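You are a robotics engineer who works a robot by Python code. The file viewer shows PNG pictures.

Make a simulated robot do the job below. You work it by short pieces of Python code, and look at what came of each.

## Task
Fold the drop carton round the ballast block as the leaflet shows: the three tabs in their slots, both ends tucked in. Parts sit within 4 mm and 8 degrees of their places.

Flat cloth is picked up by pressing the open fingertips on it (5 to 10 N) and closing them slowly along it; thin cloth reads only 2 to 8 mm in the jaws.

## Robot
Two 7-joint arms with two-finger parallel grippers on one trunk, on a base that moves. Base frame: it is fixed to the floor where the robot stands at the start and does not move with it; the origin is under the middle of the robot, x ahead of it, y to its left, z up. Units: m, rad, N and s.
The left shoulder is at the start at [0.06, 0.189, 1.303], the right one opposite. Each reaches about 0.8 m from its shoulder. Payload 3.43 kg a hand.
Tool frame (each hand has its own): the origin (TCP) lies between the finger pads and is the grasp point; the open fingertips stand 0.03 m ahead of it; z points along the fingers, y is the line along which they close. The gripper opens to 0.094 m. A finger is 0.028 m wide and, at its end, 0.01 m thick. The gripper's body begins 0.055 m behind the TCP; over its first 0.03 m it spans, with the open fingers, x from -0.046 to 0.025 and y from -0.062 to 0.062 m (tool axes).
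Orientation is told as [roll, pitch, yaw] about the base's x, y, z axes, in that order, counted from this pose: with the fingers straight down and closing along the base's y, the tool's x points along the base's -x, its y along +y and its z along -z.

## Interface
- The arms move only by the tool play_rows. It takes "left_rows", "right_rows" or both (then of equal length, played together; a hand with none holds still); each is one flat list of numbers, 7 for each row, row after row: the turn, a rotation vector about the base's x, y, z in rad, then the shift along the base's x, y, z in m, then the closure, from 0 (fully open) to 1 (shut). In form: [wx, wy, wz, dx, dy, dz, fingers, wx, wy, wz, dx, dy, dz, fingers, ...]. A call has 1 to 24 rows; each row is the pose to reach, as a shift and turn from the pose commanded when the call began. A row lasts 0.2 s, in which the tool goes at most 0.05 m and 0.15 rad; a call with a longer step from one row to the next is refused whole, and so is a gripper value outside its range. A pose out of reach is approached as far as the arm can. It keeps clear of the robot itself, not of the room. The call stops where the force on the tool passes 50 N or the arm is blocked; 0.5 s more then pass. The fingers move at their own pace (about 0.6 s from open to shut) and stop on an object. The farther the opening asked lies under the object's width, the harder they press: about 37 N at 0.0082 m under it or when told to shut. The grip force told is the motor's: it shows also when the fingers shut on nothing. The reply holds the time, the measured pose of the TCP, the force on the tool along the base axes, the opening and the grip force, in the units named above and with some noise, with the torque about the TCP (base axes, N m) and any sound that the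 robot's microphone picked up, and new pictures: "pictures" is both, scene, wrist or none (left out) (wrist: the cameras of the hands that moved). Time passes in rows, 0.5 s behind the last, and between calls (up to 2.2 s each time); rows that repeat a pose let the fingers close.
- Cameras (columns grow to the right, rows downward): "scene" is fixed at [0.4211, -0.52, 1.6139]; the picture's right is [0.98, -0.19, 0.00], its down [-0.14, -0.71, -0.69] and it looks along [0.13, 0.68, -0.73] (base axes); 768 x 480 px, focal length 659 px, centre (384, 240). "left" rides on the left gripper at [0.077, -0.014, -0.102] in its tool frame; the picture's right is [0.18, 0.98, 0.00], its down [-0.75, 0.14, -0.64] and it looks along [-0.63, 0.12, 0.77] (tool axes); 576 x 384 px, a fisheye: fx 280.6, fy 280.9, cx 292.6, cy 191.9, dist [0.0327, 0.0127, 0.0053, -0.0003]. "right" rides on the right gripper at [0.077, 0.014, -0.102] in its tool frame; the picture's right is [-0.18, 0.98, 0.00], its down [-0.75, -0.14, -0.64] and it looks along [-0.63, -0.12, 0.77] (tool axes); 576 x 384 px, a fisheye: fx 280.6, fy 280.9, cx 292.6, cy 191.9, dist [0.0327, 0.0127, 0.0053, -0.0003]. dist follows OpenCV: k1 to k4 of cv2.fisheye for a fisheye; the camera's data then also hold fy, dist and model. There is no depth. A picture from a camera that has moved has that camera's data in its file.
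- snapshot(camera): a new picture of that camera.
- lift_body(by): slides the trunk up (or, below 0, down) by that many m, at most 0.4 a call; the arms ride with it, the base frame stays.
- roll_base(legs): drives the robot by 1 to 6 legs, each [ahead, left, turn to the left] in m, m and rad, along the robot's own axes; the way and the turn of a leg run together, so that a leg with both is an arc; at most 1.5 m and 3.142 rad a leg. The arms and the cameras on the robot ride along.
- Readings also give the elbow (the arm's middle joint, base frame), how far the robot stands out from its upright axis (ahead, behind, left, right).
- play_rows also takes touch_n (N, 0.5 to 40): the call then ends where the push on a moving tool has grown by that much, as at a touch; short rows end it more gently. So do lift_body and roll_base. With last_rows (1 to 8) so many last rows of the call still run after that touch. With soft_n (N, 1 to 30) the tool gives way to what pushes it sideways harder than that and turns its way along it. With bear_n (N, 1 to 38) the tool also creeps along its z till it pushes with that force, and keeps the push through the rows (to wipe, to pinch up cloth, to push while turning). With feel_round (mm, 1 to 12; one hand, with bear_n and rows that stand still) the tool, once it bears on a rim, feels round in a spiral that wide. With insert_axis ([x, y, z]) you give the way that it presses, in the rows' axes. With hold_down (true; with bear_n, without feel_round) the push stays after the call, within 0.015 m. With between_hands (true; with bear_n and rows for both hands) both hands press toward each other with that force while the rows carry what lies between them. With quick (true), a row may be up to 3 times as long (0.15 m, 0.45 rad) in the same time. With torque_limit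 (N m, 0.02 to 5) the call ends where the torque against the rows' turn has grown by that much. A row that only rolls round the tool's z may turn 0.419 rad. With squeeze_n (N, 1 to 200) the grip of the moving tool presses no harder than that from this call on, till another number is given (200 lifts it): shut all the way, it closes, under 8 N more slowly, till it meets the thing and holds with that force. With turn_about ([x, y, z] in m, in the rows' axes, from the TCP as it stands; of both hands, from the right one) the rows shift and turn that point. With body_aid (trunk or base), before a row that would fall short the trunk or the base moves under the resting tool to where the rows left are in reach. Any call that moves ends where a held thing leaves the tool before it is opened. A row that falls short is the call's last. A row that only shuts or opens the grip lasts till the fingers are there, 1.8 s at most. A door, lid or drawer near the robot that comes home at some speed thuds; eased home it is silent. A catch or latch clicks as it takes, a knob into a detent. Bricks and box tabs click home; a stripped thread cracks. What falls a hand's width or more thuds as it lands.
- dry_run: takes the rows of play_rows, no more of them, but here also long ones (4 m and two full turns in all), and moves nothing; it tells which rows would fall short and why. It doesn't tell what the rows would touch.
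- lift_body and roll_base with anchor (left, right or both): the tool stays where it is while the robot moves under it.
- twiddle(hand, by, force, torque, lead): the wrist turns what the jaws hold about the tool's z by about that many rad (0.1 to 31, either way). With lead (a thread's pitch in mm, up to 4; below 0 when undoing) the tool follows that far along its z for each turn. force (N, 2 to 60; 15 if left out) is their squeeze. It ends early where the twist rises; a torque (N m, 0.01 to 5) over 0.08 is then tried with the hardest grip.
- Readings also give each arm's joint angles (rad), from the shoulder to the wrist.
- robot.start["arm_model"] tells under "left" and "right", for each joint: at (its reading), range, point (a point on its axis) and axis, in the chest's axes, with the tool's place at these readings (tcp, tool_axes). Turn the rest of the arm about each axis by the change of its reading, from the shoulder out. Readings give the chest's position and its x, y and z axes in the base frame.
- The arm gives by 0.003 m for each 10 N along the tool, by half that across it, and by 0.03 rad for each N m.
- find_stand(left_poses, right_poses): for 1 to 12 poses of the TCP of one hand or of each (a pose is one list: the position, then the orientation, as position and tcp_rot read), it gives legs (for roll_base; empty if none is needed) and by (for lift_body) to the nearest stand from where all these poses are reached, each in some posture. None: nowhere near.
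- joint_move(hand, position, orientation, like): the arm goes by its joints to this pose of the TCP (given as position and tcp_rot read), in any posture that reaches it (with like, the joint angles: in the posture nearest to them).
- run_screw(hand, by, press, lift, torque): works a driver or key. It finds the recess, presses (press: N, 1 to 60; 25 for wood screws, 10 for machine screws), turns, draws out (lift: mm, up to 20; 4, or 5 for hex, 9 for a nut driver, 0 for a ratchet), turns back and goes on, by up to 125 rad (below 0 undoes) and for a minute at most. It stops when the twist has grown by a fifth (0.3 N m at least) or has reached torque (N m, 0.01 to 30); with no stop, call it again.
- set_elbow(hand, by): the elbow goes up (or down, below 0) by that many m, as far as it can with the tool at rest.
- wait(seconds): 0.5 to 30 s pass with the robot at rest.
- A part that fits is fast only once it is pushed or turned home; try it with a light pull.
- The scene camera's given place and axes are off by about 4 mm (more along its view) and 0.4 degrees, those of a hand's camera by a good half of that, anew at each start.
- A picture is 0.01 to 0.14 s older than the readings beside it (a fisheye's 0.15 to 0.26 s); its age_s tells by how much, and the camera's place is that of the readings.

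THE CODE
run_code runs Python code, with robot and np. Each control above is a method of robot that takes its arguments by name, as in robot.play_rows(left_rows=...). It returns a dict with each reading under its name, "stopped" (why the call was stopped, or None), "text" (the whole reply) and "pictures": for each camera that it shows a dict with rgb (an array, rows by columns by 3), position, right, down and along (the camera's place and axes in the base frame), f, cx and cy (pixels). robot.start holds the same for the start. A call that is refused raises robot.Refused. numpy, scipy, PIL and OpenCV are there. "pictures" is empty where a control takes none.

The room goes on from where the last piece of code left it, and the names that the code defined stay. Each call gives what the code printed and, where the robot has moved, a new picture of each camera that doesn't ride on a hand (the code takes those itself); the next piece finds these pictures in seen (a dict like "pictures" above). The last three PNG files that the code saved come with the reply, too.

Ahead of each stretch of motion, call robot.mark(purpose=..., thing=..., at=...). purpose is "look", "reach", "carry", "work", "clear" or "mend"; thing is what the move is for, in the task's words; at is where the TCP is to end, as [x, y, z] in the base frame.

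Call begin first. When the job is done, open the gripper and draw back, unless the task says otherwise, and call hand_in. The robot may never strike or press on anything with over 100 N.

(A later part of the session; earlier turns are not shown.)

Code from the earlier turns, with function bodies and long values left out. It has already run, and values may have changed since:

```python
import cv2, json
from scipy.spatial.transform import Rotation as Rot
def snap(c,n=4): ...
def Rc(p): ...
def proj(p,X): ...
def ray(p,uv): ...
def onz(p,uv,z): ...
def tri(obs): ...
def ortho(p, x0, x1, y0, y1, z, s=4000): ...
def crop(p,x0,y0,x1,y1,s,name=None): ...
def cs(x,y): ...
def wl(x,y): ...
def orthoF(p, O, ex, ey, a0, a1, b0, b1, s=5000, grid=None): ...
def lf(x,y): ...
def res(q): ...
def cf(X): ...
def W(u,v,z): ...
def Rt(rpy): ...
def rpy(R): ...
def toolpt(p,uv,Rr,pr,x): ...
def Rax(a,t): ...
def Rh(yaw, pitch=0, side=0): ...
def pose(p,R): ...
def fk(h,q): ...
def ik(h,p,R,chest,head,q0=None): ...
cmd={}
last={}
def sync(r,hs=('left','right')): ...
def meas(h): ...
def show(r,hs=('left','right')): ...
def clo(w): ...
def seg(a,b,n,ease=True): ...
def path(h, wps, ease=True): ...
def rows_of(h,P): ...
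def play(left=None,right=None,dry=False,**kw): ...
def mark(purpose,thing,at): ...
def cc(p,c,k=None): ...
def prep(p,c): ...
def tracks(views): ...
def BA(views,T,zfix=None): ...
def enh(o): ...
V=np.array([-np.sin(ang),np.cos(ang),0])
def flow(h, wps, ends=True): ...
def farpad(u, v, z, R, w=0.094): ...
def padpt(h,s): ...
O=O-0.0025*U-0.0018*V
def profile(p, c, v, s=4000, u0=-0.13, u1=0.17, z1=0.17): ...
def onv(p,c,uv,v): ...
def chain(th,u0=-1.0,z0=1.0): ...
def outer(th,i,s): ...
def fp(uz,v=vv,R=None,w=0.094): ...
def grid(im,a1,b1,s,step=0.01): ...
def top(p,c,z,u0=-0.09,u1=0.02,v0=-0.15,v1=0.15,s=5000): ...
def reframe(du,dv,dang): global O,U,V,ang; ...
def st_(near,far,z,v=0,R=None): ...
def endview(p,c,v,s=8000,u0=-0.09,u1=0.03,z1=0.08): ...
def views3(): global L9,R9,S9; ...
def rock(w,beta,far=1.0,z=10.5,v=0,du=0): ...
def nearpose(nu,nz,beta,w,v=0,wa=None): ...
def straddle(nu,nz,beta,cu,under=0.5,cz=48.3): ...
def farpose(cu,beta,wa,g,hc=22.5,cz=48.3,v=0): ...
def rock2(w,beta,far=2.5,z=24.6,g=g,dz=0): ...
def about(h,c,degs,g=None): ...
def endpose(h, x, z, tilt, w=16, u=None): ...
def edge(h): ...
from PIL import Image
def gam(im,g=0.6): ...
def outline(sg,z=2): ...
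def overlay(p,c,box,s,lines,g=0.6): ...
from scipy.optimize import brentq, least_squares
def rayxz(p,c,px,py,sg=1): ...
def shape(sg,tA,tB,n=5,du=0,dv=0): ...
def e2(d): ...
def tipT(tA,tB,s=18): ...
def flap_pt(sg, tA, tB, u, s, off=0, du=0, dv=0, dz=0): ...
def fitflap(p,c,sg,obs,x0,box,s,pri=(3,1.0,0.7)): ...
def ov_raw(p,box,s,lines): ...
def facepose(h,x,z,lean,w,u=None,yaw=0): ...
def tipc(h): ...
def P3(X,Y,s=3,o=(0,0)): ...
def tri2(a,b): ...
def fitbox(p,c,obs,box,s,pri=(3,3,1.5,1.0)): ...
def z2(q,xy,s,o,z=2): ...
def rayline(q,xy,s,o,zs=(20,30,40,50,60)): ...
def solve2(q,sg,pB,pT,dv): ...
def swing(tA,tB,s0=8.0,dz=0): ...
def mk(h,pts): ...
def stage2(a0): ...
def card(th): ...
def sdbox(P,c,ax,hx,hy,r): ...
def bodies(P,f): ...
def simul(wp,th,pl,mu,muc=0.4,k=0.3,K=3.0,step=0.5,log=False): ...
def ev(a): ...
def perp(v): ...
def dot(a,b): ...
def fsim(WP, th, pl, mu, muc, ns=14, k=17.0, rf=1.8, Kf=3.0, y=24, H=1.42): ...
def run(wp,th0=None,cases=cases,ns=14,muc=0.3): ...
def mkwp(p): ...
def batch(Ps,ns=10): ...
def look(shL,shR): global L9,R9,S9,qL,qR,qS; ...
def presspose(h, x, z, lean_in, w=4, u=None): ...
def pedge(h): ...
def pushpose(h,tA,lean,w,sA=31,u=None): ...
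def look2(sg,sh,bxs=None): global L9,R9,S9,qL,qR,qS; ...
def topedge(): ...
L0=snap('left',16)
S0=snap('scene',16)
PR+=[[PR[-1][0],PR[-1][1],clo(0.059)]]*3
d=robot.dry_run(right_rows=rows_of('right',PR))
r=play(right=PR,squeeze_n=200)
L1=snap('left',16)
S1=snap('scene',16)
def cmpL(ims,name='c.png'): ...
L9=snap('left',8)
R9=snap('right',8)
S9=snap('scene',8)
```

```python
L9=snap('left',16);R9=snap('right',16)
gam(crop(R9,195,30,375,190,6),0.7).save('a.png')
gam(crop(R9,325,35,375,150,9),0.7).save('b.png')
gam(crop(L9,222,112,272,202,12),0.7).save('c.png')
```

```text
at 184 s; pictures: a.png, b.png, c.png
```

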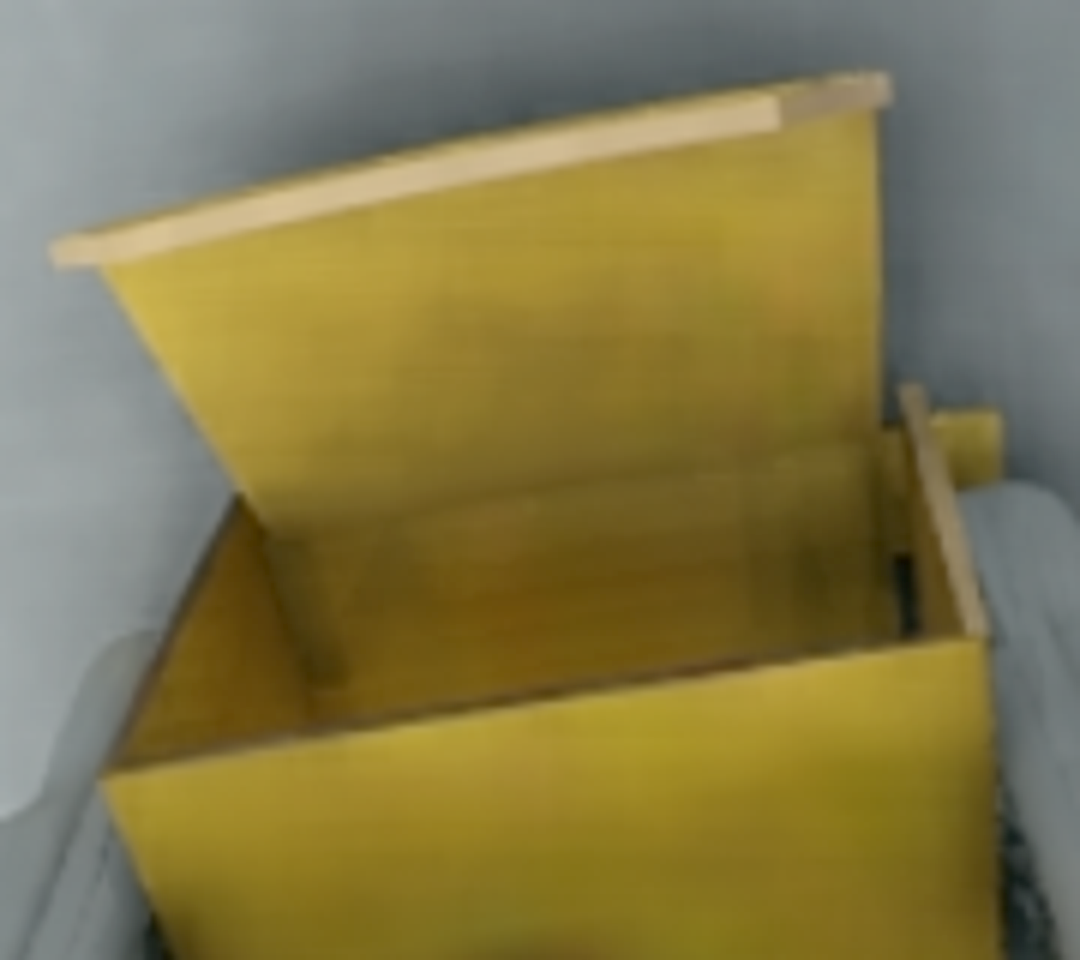

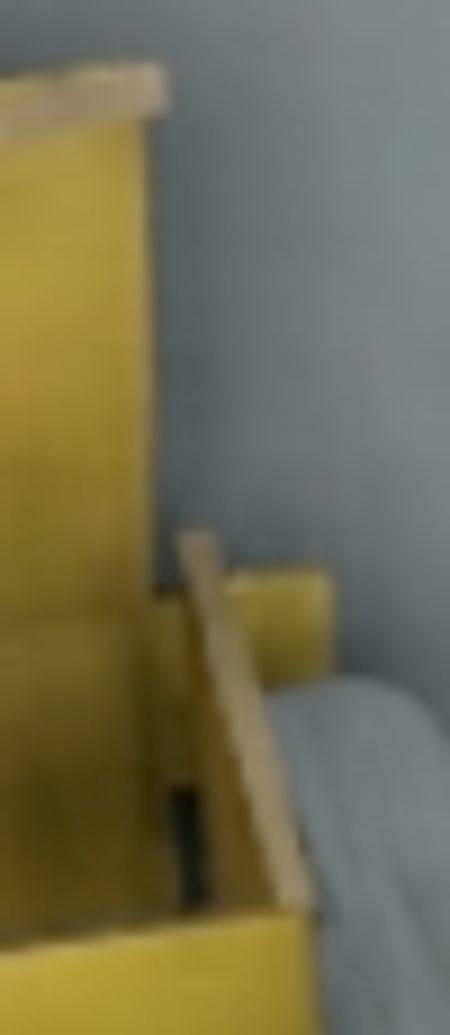

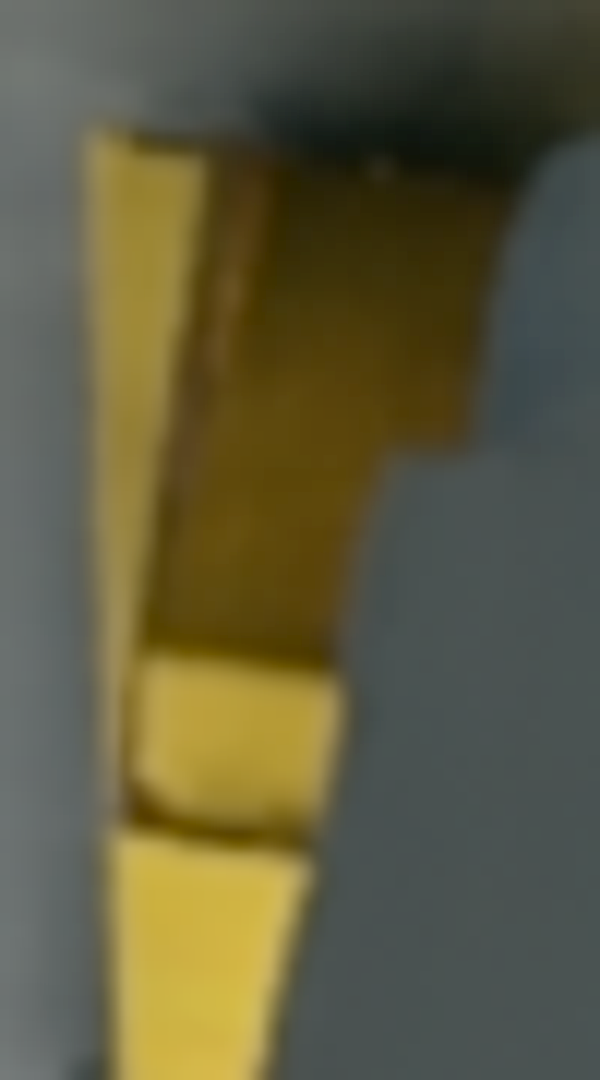

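```python
from scipy.ndimage import map_coordinates
qR=cc(R9,'right')
def ray(q,px):
    a=np.ravel(onz(q,np.array(px,float),0.82)); d=a-np.array(q['position']); return np.array(q['position']),d/np.linalg.norm(d)
def onv(q,px,v):
    o,d=ray(q,px); t=(v/1000-(o-O)@V)/(d@V); return (cf(o+t*d)*1000).round(2)
def PX(xy,s,o): return ((xy[0])/s+o[0]-0.5,(xy[1])/s+o[1]-0.5)
print('cam',cf(qR['position'])*1000)
for nm,xy in [('fw foot in',(902,386)),('fw foot out',(922,383)),('fw top in',(965,636)),('fw top out',(988,632)),('bw foot',(238,495)),('bw top out',(103,775)),('top front corner',(985,641))]:
    print(nm,onv(qR,PX(xy,6,(195,30)),-76),onv(qR,PX(xy,6,(195,30)),-78))
for nm,xy in [('flap hinge front',(880,430)),('flap hinge back',(272,535)),('slot in',(895,555)),('slot out',(912,555)),('lip out',(1000,412))]:
    print(nm,(cf(np.ravel(onz(qR,np.array(PX(xy,6,(195,30))),0.822)))*1000).round(2))
# profiles in the left pictures
def prof(p,y0,y1,x0=222,x1=250):
    g=p['rgb'].astype(float)
    return g[y0:y1,x0:x1,0].mean(0),g[y0:y1,x0:x1,2].mean(0)
import matplotlib; matplotlib.use('Agg'); import matplotlib.pyplot as plt
fig,ax=plt.subplots(2,2,figsize=(13,9))
for a,(y0,y1) in zip(ax.ravel(),[(127,133),(150,156),(169,175),(184,190)]):
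    for p,c in ((L0,'b'),(L1,'r'),(L9,'g')):
        r_,b_=prof(p,y0,y1);a.plot(np.arange(222,250),r_,c+'.-')
    a.set_title(str((y0,y1)));a.grid()
plt.savefig('a.png')
```

```text
cam [ -41.49294572 -131.79684898  140.50338802]
Traceback (most recent call last):
  File "code116", line 5, in ray
    a=np.ravel(onz(q,np.array(px,float),0.82)); d=a-np.array(q['position']); return np.array(q['position']),d/np.linalg.norm(d)
               ~~~^^^^^^^^^^^^^^^^^^^^^^^^^^^
  File "code2", line 27, in onz
    d=ray(p,uv); o=np.array(p['position']); return o+d*(z-o[2])/d[2]
  File "code116", line 5, in ray
    a=np.ravel(onz(q,np.array(px,float),0.82)); d=a-np.array(q['position']); return np.array(q['position']),d/np.linalg.norm(d)
               ~~~^^^^^^^^^^^^^^^^^^^^^^^^^^^
  File "code2", line 27, in onz
    d=ray(p,uv); o=np.array(p['position']); return o+d*(z-o[2])/d[2]
RecursionError: maximum recursion depth exceeded
at 184 s; pictures: none, as the robot has not moved
```

```python
def ray(p,uv):
    u,v=uv
    if p.get('model')=='fisheye':
        a=(u-p['cx'])/p['f']; b=(v-p['cy'])/p['fy']; td=np.hypot(a,b); th=td; k=p['dist']
        for i in range(30): th=td/(1+k[0]*th**2+k[1]*th**4+k[2]*th**6+k[3]*th**8)
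        d=np.array([a/td*np.sin(th),b/td*np.sin(th),np.cos(th)])
    else: d=np.array([(u-p['cx'])/p['f'],(v-p['cy'])/p['f'],1])
    d=d@Rc(p); return d/np.linalg.norm(d)
def onv_(q,px,v):
    o=np.array(q['position']);d=ray(q,px); t=(v/1000-(o-O)@V)/(d@V); return (cf(o+t*d)*1000).round(2)
def PX(xy,s,o): return ((xy[0])/s+o[0]-0.5,(xy[1])/s+o[1]-0.5)
print('O',O)
print('cam',cf(qR['position'])*1000)
for nm,xy in [('fw foot in',(902,386)),('fw foot out',(922,383)),('fw top in',(965,636)),('fw top out',(988,632)),('bw foot',(238,495)),('bw top out',(103,775)),('top front corner',(985,641))]:
    print(nm,onv_(qR,PX(xy,6,(195,30)),-76),onv_(qR,PX(xy,6,(195,30)),-78))
for nm,xy in [('flap hinge front',(880,430)),('flap hinge back',(272,535)),('slot in',(895,555)),('slot out',(912,555)),('lip out',(1000,412))]:
    print(nm,(cf(np.ravel(onz(qR,np.array(PX(xy,6,(195,30))),0.822)))*1000).round(2))
def prof(p,y0,y1,x0=222,x1=250):
    g=p['rgb'].astype(float)
    return g[y0:y1,x0:x1,0].mean(0),g[y0:y1,x0:x1,2].mean(0)
ims=[]
for (y0,y1) in [(127,133),(150,156),(169,175),(184,190)]:
    im=np.full((420,560,3),255,np.uint8)
    for i in range(28): cv2.line(im,(i*20,0),(i*20,420),(225,225,225),1)
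    for p,c in ((L0,(0,0,255)),(L1,(255,0,0)),(L9,(0,160,0))):
        r_,b_=prof(p,y0,y1);cv2.polylines(im,[np.c_[np.arange(28)*20,410-r_*1.8].astype(np.int32)],False,c,1,cv2.LINE_AA)
    ims.append(im)
Image.fromarray(np.vstack([np.hstack(ims[:2]),np.hstack(ims[2:])])).save('a.png')
cmpL([L0,L9],'b.png')
```

```text
O [ 0.55895099 -0.01137941  0.82      ]
cam [ -41.49294572 -131.79684898  140.50338802]
fw foot in [-58.82 -76.     1.21] [-58.2 -78.    6.2]
fw foot out [-60.61 -76.     1.16] [-59.92 -78.     6.16]
fw top in [-55.82 -76.    45.6 ] [-55.3 -78.   49. ]
fw top out [-57.36 -76.    45.5 ] [-56.79 -78.    48.91]
bw foot [  1.63 -76.    -1.08] [  0.09 -78.     3.99]
bw top out [  3.43 -76.    44.81] [  1.82 -78.    48.24]
top front corner [-56.95 -76.    46.58] [-56.39 -78.    49.95]
flap hinge front [-56.37 -72.48   2.  ]
flap hinge back [ -1.2  -72.67   2.  ]
slot in [-56.5  -59.96   2.  ]
slot out [-58.07 -59.71   2.  ]
lip out [-67.16 -72.62   2.  ]
at 184 s; pictures: a.png, b.png
```

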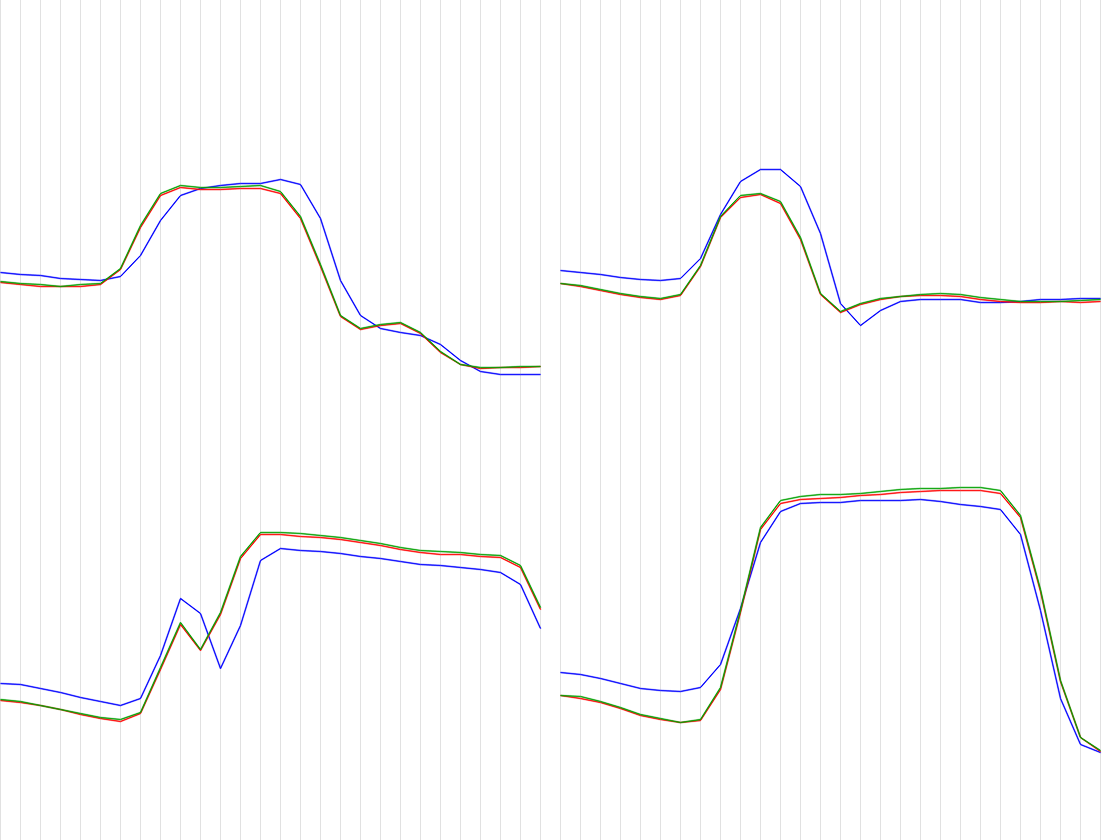

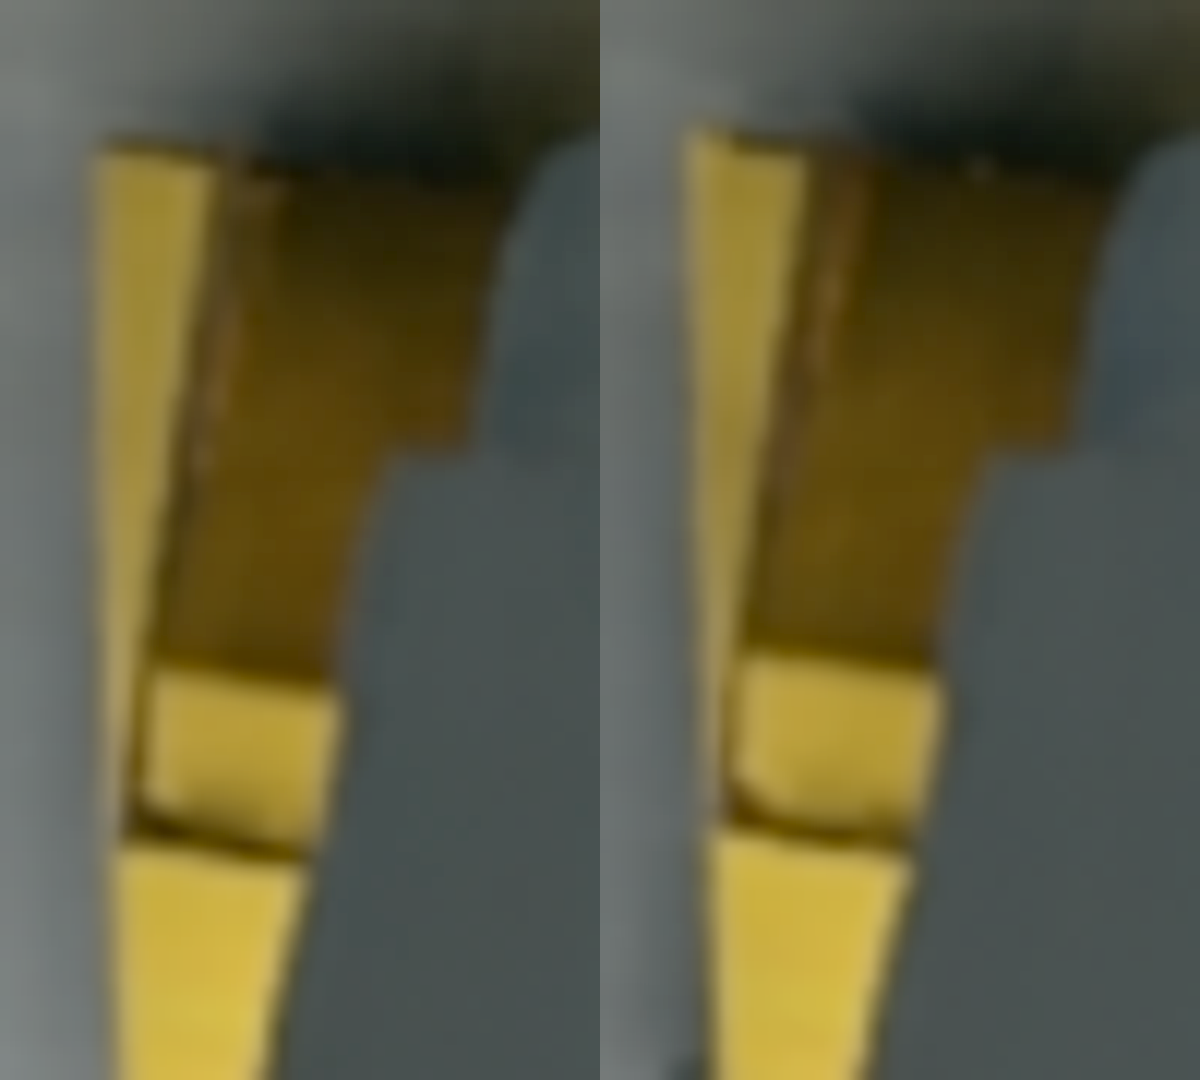

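```python
from scipy.special import erf
def lum(p): return p['rgb'].astype(float)@np.array([0.5,0.5,0.0])
def Phi(x,s): return 0.5*(1+erf(x/s/np.sqrt(2)))
def fitstrip(p,row,sig,lipl,walll,x0=225,x1=240):
    g=lum(p)[row,x0:x1];xs=np.arange(x0,x1)
    def m(k):
        e1,e2_,e3,bg,tg=k
        return bg+(lipl-bg)*Phi(xs-e1,sig)+(walll-lipl)*Phi(xs-e2_,sig)+(tg-walll)*Phi(xs-e3,sig)
    r=least_squares(lambda k:m(k)-g,[230,232,233.8,g[0],g[-1]]);return r.x.round(2),np.std(r.fun).round(1)
np.set_printoptions(linewidth=200,suppress=True)
for nm,p in (('L0',L0),('L9',L9)):
    print(nm);print(lum(p)[160:188,226:242].round().astype(int))
```

```text
L0
[[ 76  74  72  76  96 120 124 113  81  46  42  49  52  54  54  52]
 [ 76  73  72  77  96 121 125 112  80  48  45  50  52  54  52  52]
 [ 75  73  72  77  97 123 126 112  78  48  46  51  52  53  52  51]
 [ 75  73  72  76  98 124 127 108  74  47  48  51  52  52  50  48]
 [ 76  73  72  74  96 125 126 100  66  46  48  50  52  50  48  46]
 [ 76  74  72  72  92 125 126  94  60  46  49  50  51  50  46  44]
 [ 77  74  72  72  92 126 126  94  63  52  51  51  50  48  44  40]
 [ 77  74  72  72  94 126 126  94  72  72  69  66  62  58  51  46]
 [ 77  74  72  73  94 127 125  89  84 104 105 100  96  90  82  73]
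 [ 76  74  72  73  94 127 124  86  96 126 132 129 126 122 116 109]
 [ 77  74  72  73  94 126 120  84 100 135 142 140 140 139 137 135]
 [ 77  74  72  73  94 123 114  80 101 136 143 142 143 142 142 142]
 [ 76  74  72  73  92 118 108  78 103 139 144 143 143 142 143 144]
 [ 77  74  72  73  91 114 101  74 104 140 144 144 143 143 143 143]
 [ 78  74  72  74  91 111  92  70 105 139 142 141 141 140 140 141]
 [ 77  75  72  74  92 109  84  66 104 136 139 136 136 136 136 136]
 [ 77  75  73  74  92 108  80  67 106 136 136 131 129 129 129 129]
 [ 78  75  72  76  93 107  79  72 109 134 132 123 117 116 116 119]
 [ 78  75  74  78  94 104  70  58  88 114 120 110 103 103 106 108]
 [ 78  76  74  78  92 100  64  42  54  72  84  84  82  84  89  94]
 [ 78  76  74  78  90  94  58  38  34  35  45  54  60  65  70  77]
 [ 79  78  76  79  88  90  60  48  41  32  31  37  45  49  52  58]
 [ 80  78  78  80  90  98  90  88  84  75  70  67  63  56  50  44]
 [ 81  79  78  80  92 114 132 141 140 135 130 126 116 104  93  82]
 [ 81  80  78  79  91 118 148 162 164 162 160 158 152 147 143 137]
 [ 81  80  78  79  90 118 150 162 166 166 166 167 167 168 168 168]
 [ 82  80  79  80  90 116 148 162 165 166 166 168 168 170 172 172]
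 [ 82  82  80  82  90 116 148 162 166 166 167 168 169 171 172 172]]
L9
[[ 66  64  62  72  94 113 111  87  58  46  50  53  54  54  54  54]
 [ 66  63  62  71  94 114 112  86  57  46  49  52  53  54  54  52]
 [ 66  63  62  69  90 114 112  80  52  46  50  52  52  53  52  50]
 [ 66  64  62  68  90 116 112  78  49  46  50  51  52  51  50  50]
 [ 66  64  62  68  90 116 111  76  50  46  48  50  50  50  48  48]
 [ 67  65  63  69  92 116 108  76  56  55  54  52  52  50  46  46]
 [ 68  65  64  70  92 116 108  84  79  83  78  72  71  67  62  58]
 [ 68  65  64  69  92 116 109 100 111 122 118 112 110 106 100  94]
 [ 68  65  64  67  89 114 106 108 128 142 142 138 136 134 130 126]
 [ 68  66  63  65  86 110  98 108 135 149 150 148 147 146 144 142]
 [ 68  66  63  64  86 108  92 108 136 150 150 150 148 148 147 146]
 [ 68  66  64  64  86 108  91 108 138 150 150 149 148 148 147 146]
 [ 68  66  64  66  87 108  90 108 138 150 151 150 148 148 147 145]
 [ 68  66  64  66  87 106  85 107 138 150 150 148 148 146 145 144]
 [ 68  66  64  66  86 101  82 110 141 151 147 145 144 143 140 140]
 [ 68  67  64  68  83  96  80 112 144 151 146 142 138 136 136 134]
 [ 69  67  66  68  82  92  76 104 134 146 145 141 134 130 129 129]
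 [ 69  67  66  69  82  90  68  73 103 127 138 138 128 123 122 122]
 [ 69  67  66  69  79  86  64  55  72  98 120 127 120 117 116 116]
 [ 70  68  66  69  75  78  61  46  51  69  88  99 100 102 103 103]
 [ 71  69  68  69  78  85  72  56  48  53  60  65  68  72  76  78]
 [ 71  68  66  69  84 105 111 102  94  88  78  64  58  55  52  50]
 [ 69  67  64  66  83 118 151 156 152 146 132 113 104  98  87  79]
 [ 68  66  64  64  81 119 159 169 168 166 162 156 153 151 148 142]
 [ 68  66  63  63  77 116 158 170 170 171 170 170 170 171 171 169]
 [ 68  66  63  63  77 115 156 168 170 170 170 170 171 172 173 173]
 [ 68  66  63  64  78 116 156 167 168 169 169 170 170 171 172 172]
 [ 67  65  62  63  78 116 155 166 168 169 170 170 170 172 172 174]]
at 184 s; pictures: none, as the robot has not moved
```

```python
p_,R_=meas('right')
def toolpts(w):
    out=[]
    for sy in (-1,1):
        for x in (-14,14):
            for z in np.arange(-25,31,5): out.append(cf(p_+R_@np.array([x,sy*w/2,z])/1000)*1000)
        for x in np.arange(-14,15,4): out.append(cf(p_+R_@np.array([x,sy*w/2,30])/1000)*1000)
    return out
im=overlay(R9,'right',(150,80,440,250),4,[(toolpts(66.1),(255,0,0))],0.6)
Image.fromarray(im).save('a.png')
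Image.fromarray(np.hstack([np.array(gam(crop(R9,170,110,260,250,7),0.55)),np.array(gam(crop(R9,335,85,425,225,7),0.55))])).save('b.png')
```

```text
at 184 s; pictures: a.png, b.png
```

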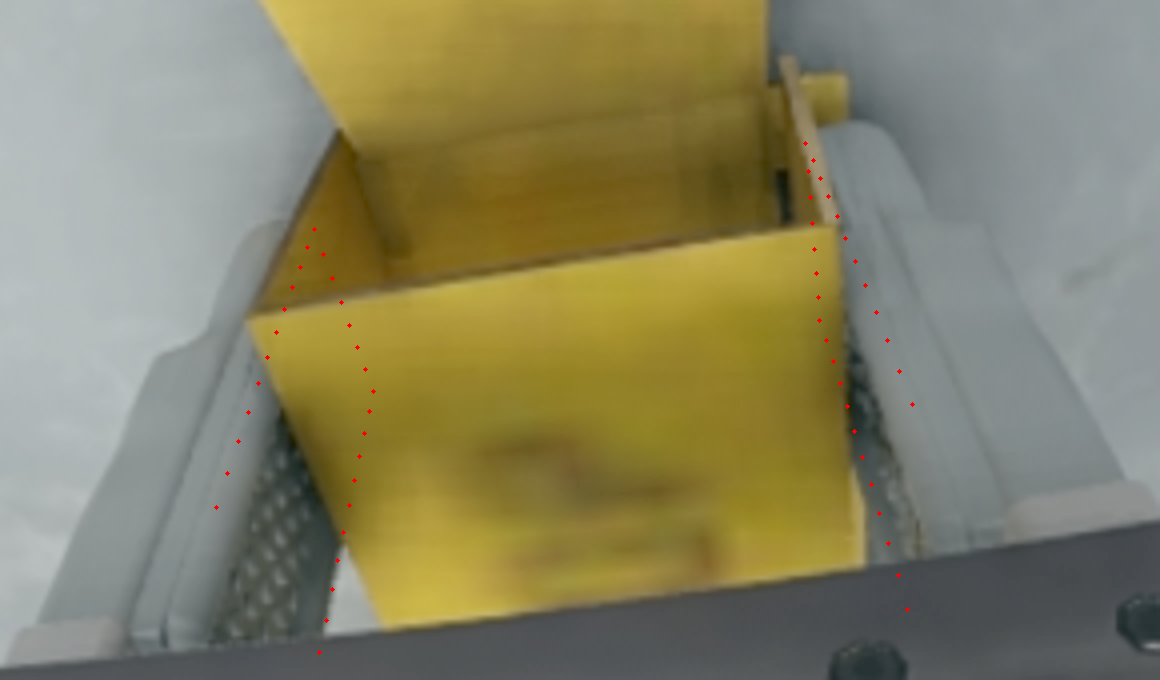

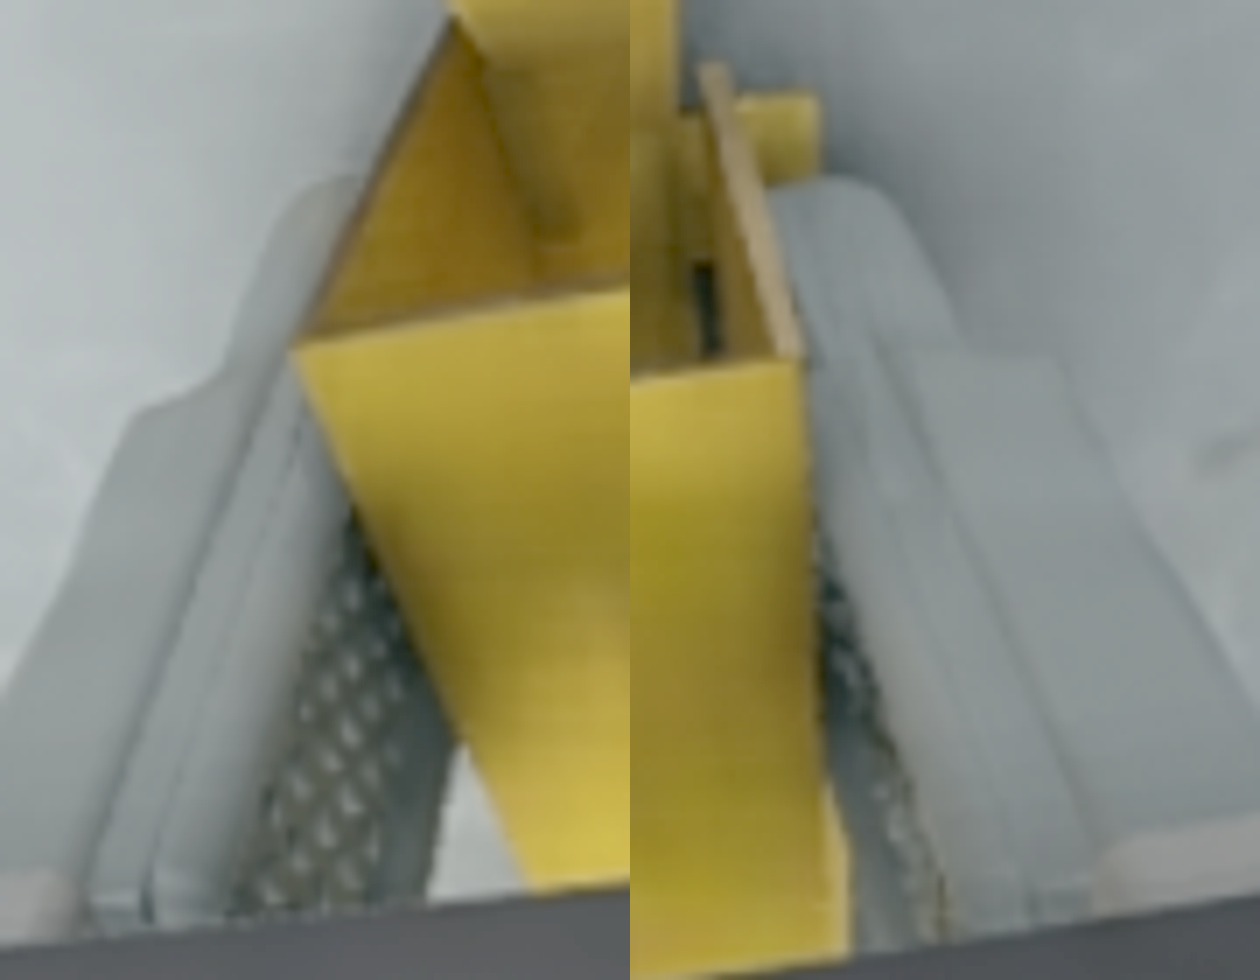

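```python
print(cf(meas('right')[0])*1000, cf(cmd['right'][0])*1000, cf(meas('left')[0])*1000, cf(cmd['left'][0])*1000)
pR=cf(meas('right')[0])*1000
R15=Rh(90,-15,0)
print(np.degrees(Rot.from_matrix(Rh(90,0,0)@meas('right')[1].T).as_rotvec()))
tgt=W(-0.03185,pR[1]/1000,0.0461)
P=flow('right',[(None,None,clo(0.082),2),(tgt,R15,clo(0.084),4),(None,None,clo(0.080),1)])
play(right=P,dry=True)
print(robot.start['arm_model']['right'])
```

```text
[-26.97384392 -52.81913819  38.8       ] [-27.4 -54.   38. ] [-28.11008515 106.89773304  60.4       ] [-28.10122989 108.65133057  58.8       ]
[-0.39914779  0.20231475  0.04763919]
max step 0.0032 0.09 rows 7
every row is in reach
{'at': [-0.45152, 0.3838, 0.4002, 2.0272, -0.00052, 0.33004, 0.45187], 'range': [[-2.25147, 2.25147], [-0.31416, 2.70526], [-0.45379, 1.65806], [0.03491, 2.56563], [-2.86234, 2.86234], [-2.00713, 0.95993], [-3.00197, 3.00197]], 'point': [[0.0583, -0.1896, -0.0996], [0.0582, -0.1896, 0.0004], [0.1115, -0.1638, 0.1477], [0.2343, -0.1042, 0.2358], [0.2892, -0.0776, 0.1653], [0.3431, -0.0515, -0.0086], [0.3432, -0.0514, -0.0786]], 'axis': [[0.0014, 0.0006, -1.0], [-0.4363, 0.8998, 0.0], [-0.4363, 0.8998, 0.0], [-0.4363, 0.8998, 0.0], [0.2931, 0.1421, -0.9455], [-0.4368, 0.8996, -0.0002], [0.0017, 0.0006, -1.0]], 'slides': [False, False, False, False, False, False, False], 'tcp': [0.3435, -0.0514, -0.2136], 'tool_axes': [[-1.0, -0.0001, -0.0017], [-0.0001, 1.0, 0.0006], [0.0017, 0.0006, -1.0]]}
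at 184 s; pictures: scene
```

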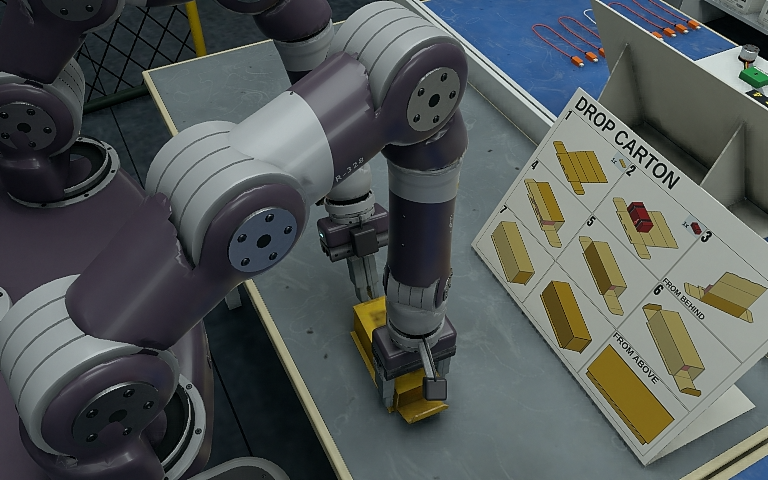

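```python
tgt=W(-0.0322,-0.054,0.0455)
mark('mend','carton tube (square it for the end flap)',tgt)
P=flow('right',[(None,None,clo(0.080),2),(tgt,R15,clo(0.083),4)])
P+=[[tgt,R15,clo(0.076)],[tgt,R15,clo(0.068)],[tgt,R15,clo(0.062)],[tgt,R15,clo(0.062)],[tgt,R15,clo(0.062)]]
r=play(right=P)
L2=snap('left',16);R2=snap('right',16)
cmpL([L0,L9,L2],'b.png')
gam(crop(R2,150,20,450,260,4),0.65).save('a.png')
print(cf(meas('right')[0])*1000,edge('left'))
print(lum(L2)[160:188,226:242].round().astype(int))
```

```text
max step 0.0035 0.102 rows 6
t 187.6 stopped: None
  > right joints allow a turn about the tool's z of: [3.491, -4.538]
  > stops so far: 1, the hardest at 53 N
  left uvz mm [-28.  106.8  60.4] err [ 0.1 -1.9  1.6] [-0.7 -0.2 -0.1] F [ 0.3  0.5 -0.9] M [ 0.02 -0.02  0.  ] w 0.0048 gf 0.1
  right uvz mm [-31.8 -54.4  46.6] err [ 0.4 -0.4  1.1] [0.3 0.  0.1] F [ 1.3 -1.2  2.9] M [0.04 0.08 0.02] w 0.0682 gf 26.2
[-31.84459607 -54.36696684  46.6       ] u -28.2 x 82.1 z 38.3 tilt 23.2
[[ 70  67  65  65  76 103 117 115  90  58  42  46  50  52  53  52]
 [ 68  66  65  64  76 102 117 112  83  50  42  47  50  51  52  51]
 [ 68  66  64  64  76 102 116 108  78  46  42  47  49  50  50  50]
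 [ 68  66  65  64  74  99 114 106  74  46  42  46  48  48  48  48]
 [ 68  66  64  64  74  96 112  98  69  46  42  45  46  45  44  45]
 [ 68  66  65  64  73  95 110  92  66  50  48  48  47  44  42  42]
 [ 69  67  65  65  73  95 110  93  75  73  72  70  66  63  57  52]
 [ 69  68  65  65  71  90 108  92  90 109 116 114 110 104  96  88]
 [ 68  66  65  65  70  88 104  90 100 128 141 141 138 136 132 126]
 [ 68  66  64  64  70  88 102  88 104 134 150 151 151 150 148 146]
 [ 68  66  64  64  70  84  94  84 106 137 151 153 152 152 152 151]
 [ 68  66  64  64  68  78  82  80 106 138 151 152 152 151 152 150]
 [ 68  66  64  64  66  72  75  78 108 137 150 151 151 150 150 149]
 [ 67  66  64  64  65  69  70  76 108 136 146 147 147 147 146 146]
 [ 66  66  64  64  66  68  66  76 106 135 144 142 142 142 141 142]
 [ 66  64  64  64  66  68  66  74 108 135 144 140 137 136 136 136]
 [ 66  64  64  65  67  67  64  69 100 130 141 138 131 128 128 129]
 [ 64  63  63  64  66  64  60  56  75 105 126 130 122 119 118 121]
 [ 64  62  62  64  66  62  58  46  48  68  94 111 111 110 110 113]
 [ 64  63  62  64  68  68  61  50  38  42  59  80  88  90  93  96]
 [ 64  63  62  65  78  92  82  68  55  47  48  56  62  64  66  69]
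 [ 64  62  60  66  96 128 125 114 107 100  94  88  78  68  61  54]
 [ 62  60  58  64 104 151 165 166 164 160 156 146 132 118 108  96]
 [ 60  58  55  61 100 150 170 174 175 174 174 170 166 162 159 156]
 [ 60  58  54  60  96 146 168 172 174 175 176 176 176 177 177 178]
 [ 60  58  54  58  93 142 166 172 173 174 176 176 176 177 178 178]
 [ 60  58  54  58  91 139 166 171 172 174 175 176 176 176 178 178]
 [ 59  56  54  58  89 137 166 172 172 174 175 176 176 177 179 178]]
at 188 s; pictures: scene, b.png, a.png
```

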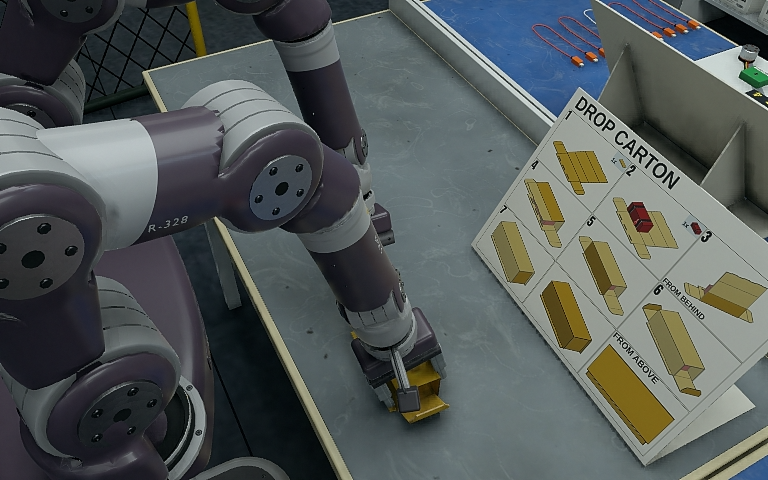

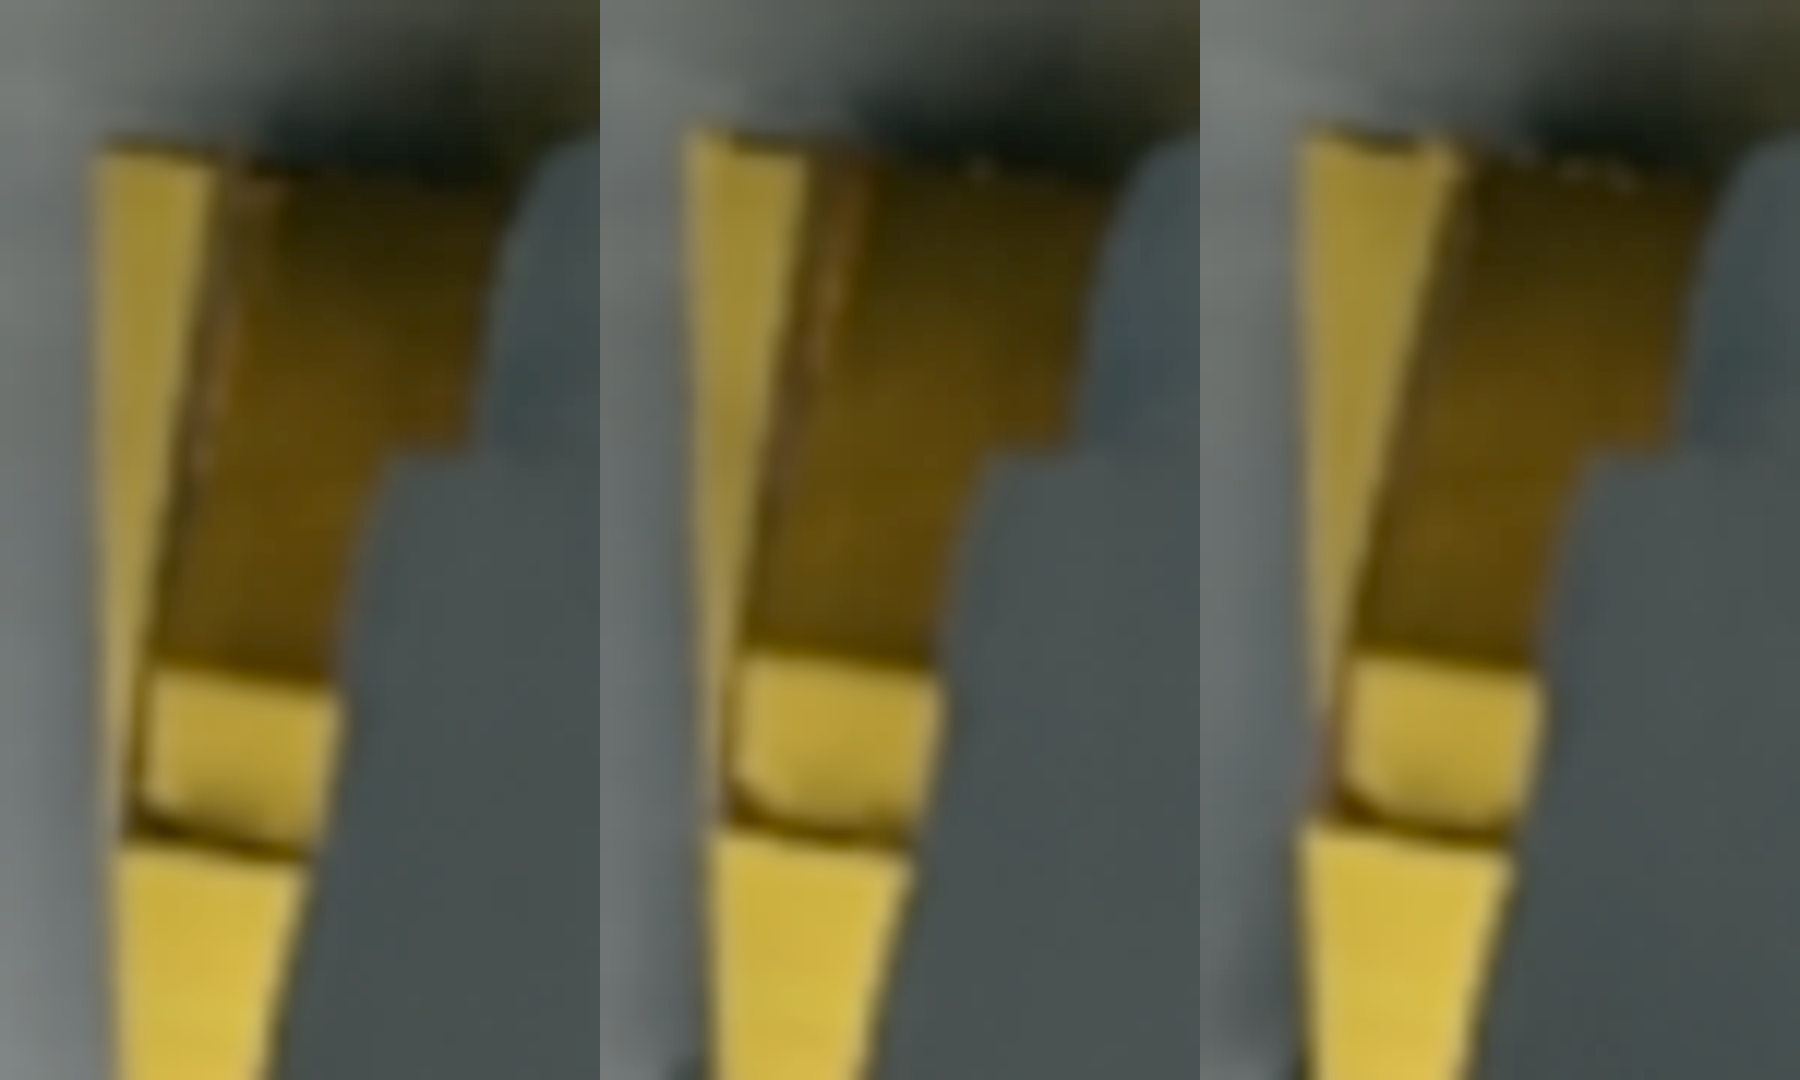

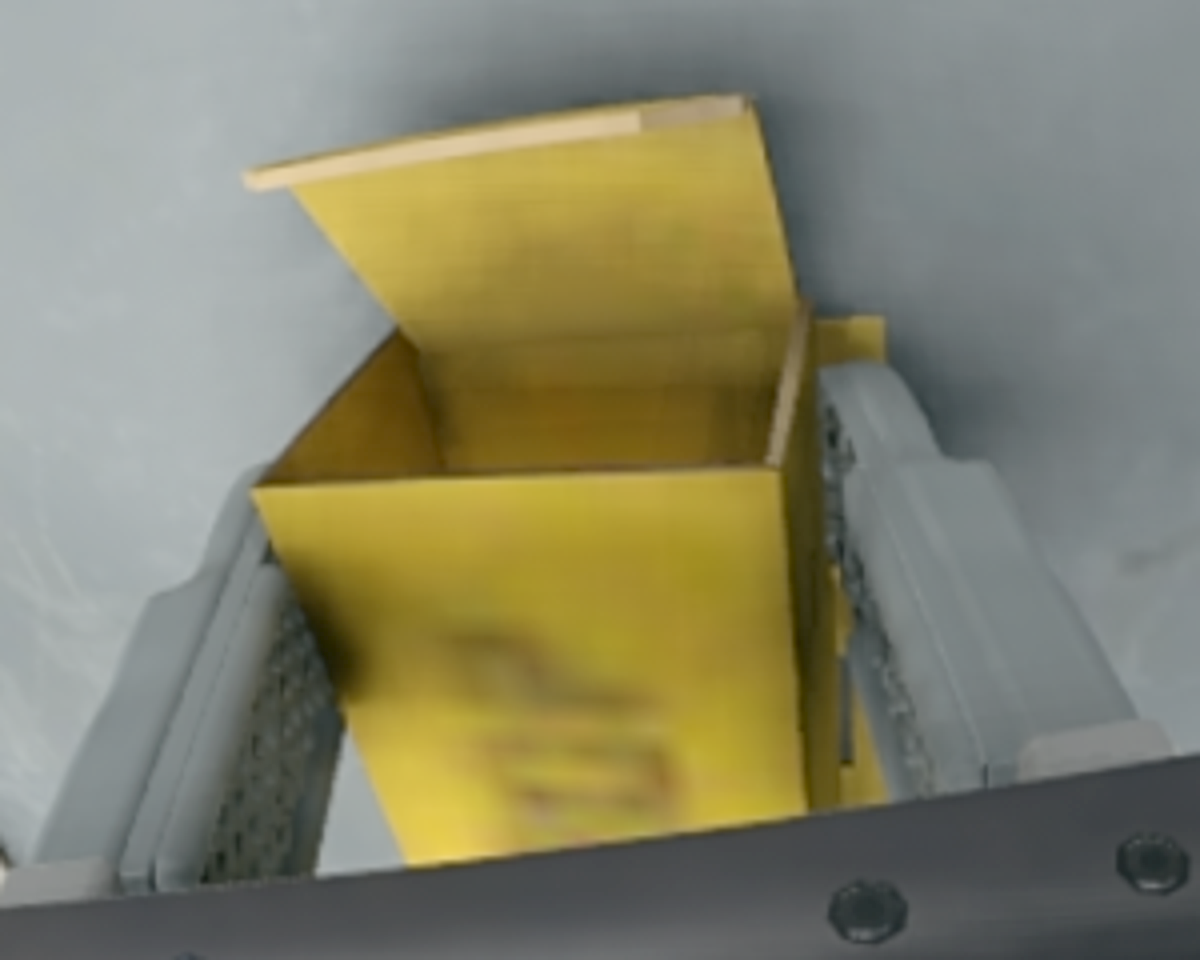

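```python
sync(last,['left'])
g0=cmd['left'][2]
e=endpose('left',71.0,37.2,25,4,-28.2)
mark('work','left end flap (tuck in)',e[0])
P=path('left',[(e[0],e[1],g0,8)],ease=False)
r=play(left=P,touch_n=12)
print(edge('left'))
L3=snap('left',16);R3=snap('right',8)
Image.fromarray(np.hstack([np.array(gam(crop(p,215,100,345,230,6),0.7)) for p in (L2,L3)])).save('b.png')
```

```text
t 189.6 stopped: None
  > left joints allow a turn about the tool's z of: [0.873, -5.934]
  > stops so far: 1, the hardest at 53 N
  left uvz mm [-28.3  98.1  58.9] err [-0.1  1.7  0.4] [ 0.1 -0.1 -0. ] F [0.4 3.  0.1] M [0.07 0.02 0.01] w 0.0048 gf 0.1
  right uvz mm [-31.8 -54.3  46.6] err [ 0.4 -0.3  1.1] [0.2 0.  0.1] F [-0.5 -3.2  3.3] M [-0.02  0.03  0.01] w 0.0682 gf 22.4
u -28.3 x 72.8 z 37.6 tilt 24.9
at 190 s; pictures: scene, b.png
```

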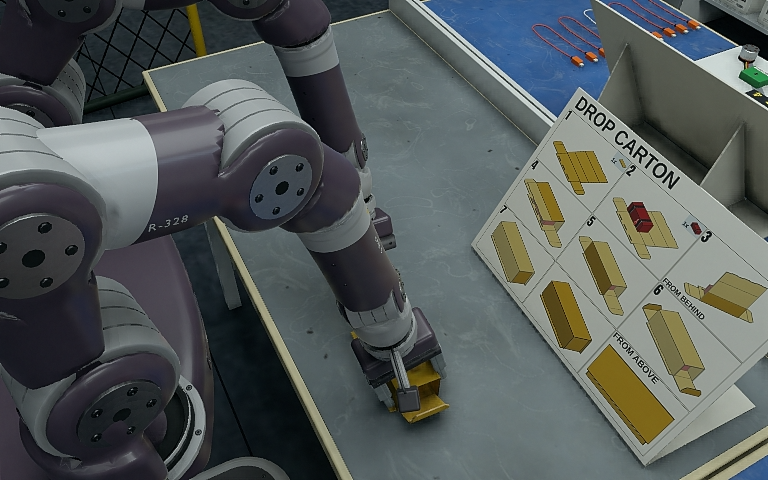

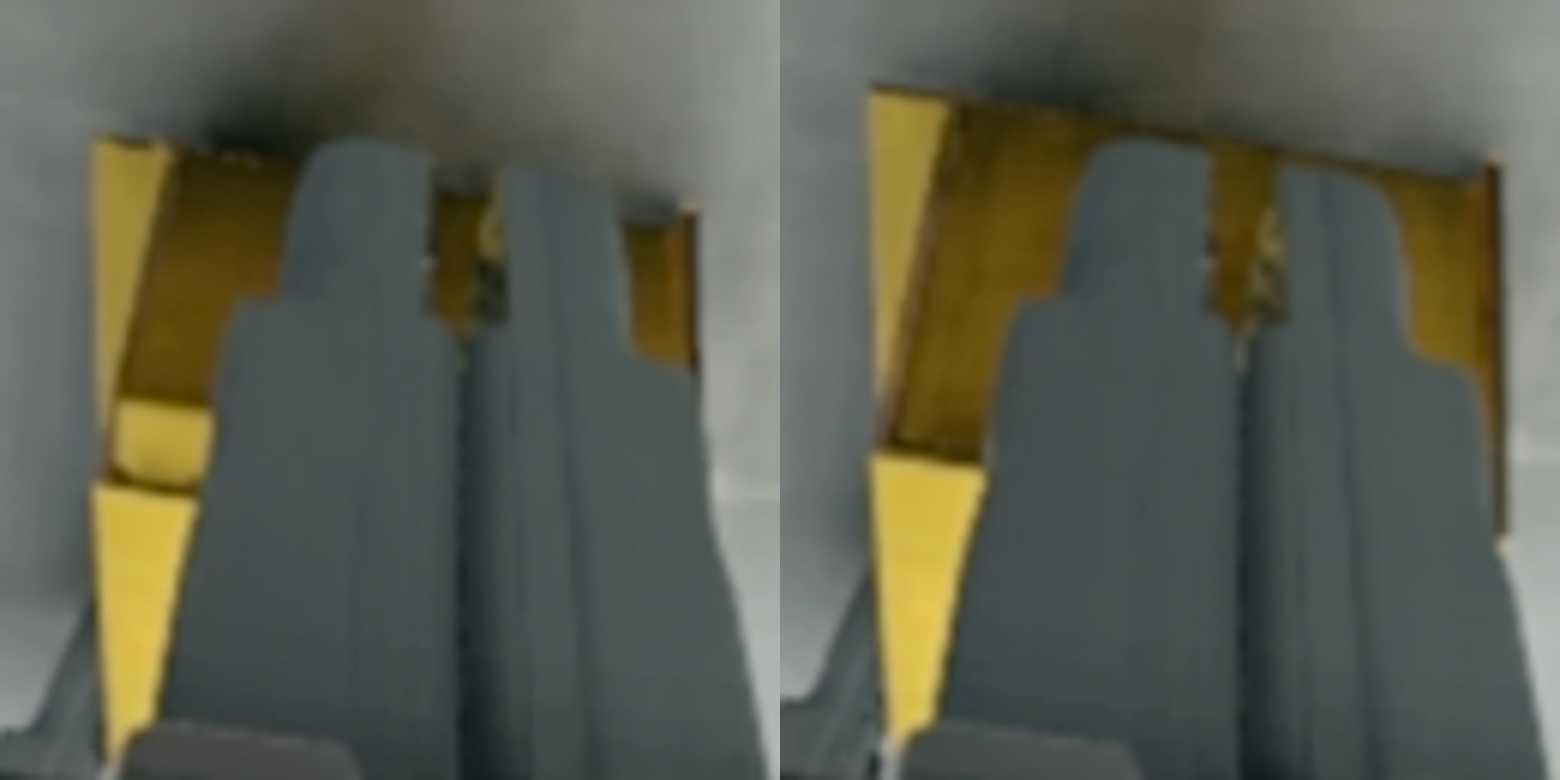

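```python
qL=cc(L3,'left')
for nm,xy,z in [('lip corner',(868-780,92),2),('top front corner',(872-780,455),47),('back top corner',(1507-780,543),46),('back foot',(1500-780,160),1),('hinge front',(965-780,105),0.5),('hinge back',(1470-780,183),0.5)]:
    print(nm,(cf(np.ravel(onz(qL,np.array(PX(xy,6,(215,100))),0.82+z/1000)))*1000).round(1))
qR=cc(R3,'right')
for nm,xy,z in [('lip corner',(885,318),2),('top front corner',(779,470),46.5),('back top corner',(253,490),46),('back foot',(397,328),1),('fw foot out',(810,300),2)]:
    print(nm,(cf(np.ravel(onz(qR,np.array(PX(xy,4,(150,20))),0.82+z/1000)))*1000).round(1),onv_(qR,PX(xy,4,(150,20)),-76))
gam(crop(L3,222,105,262,185,13),0.6).save('a.png')
gam(crop(R3,325,80,385,235,7),0.6).save('b.png')
```

```text
lip corner [-67.3  70.7   2. ]
top front corner [-58.4  74.3  47. ]
back top corner [ 2.  72.9 46. ]
back foot [ 0.8 75.   1. ]
hinge front [-57.   68.9   0.5]
hinge back [-1.  69.6  0.5]
lip corner [-65.3 -72.7   2. ] [-65.54 -76.     9.88]
top front corner [-55.9 -75.8  46.5] [-55.98 -76.    46.82]
back top corner [  4.4 -75.5  46. ] [  3.82 -76.    46.78]
back foot [  4.1 -75.4   1. ] [  3.31 -76.     2.53]
fw foot out [-55.6 -75.5   2. ] [-55.74 -76.     3.2 ]
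at 190 s; pictures: a.png, b.png
```

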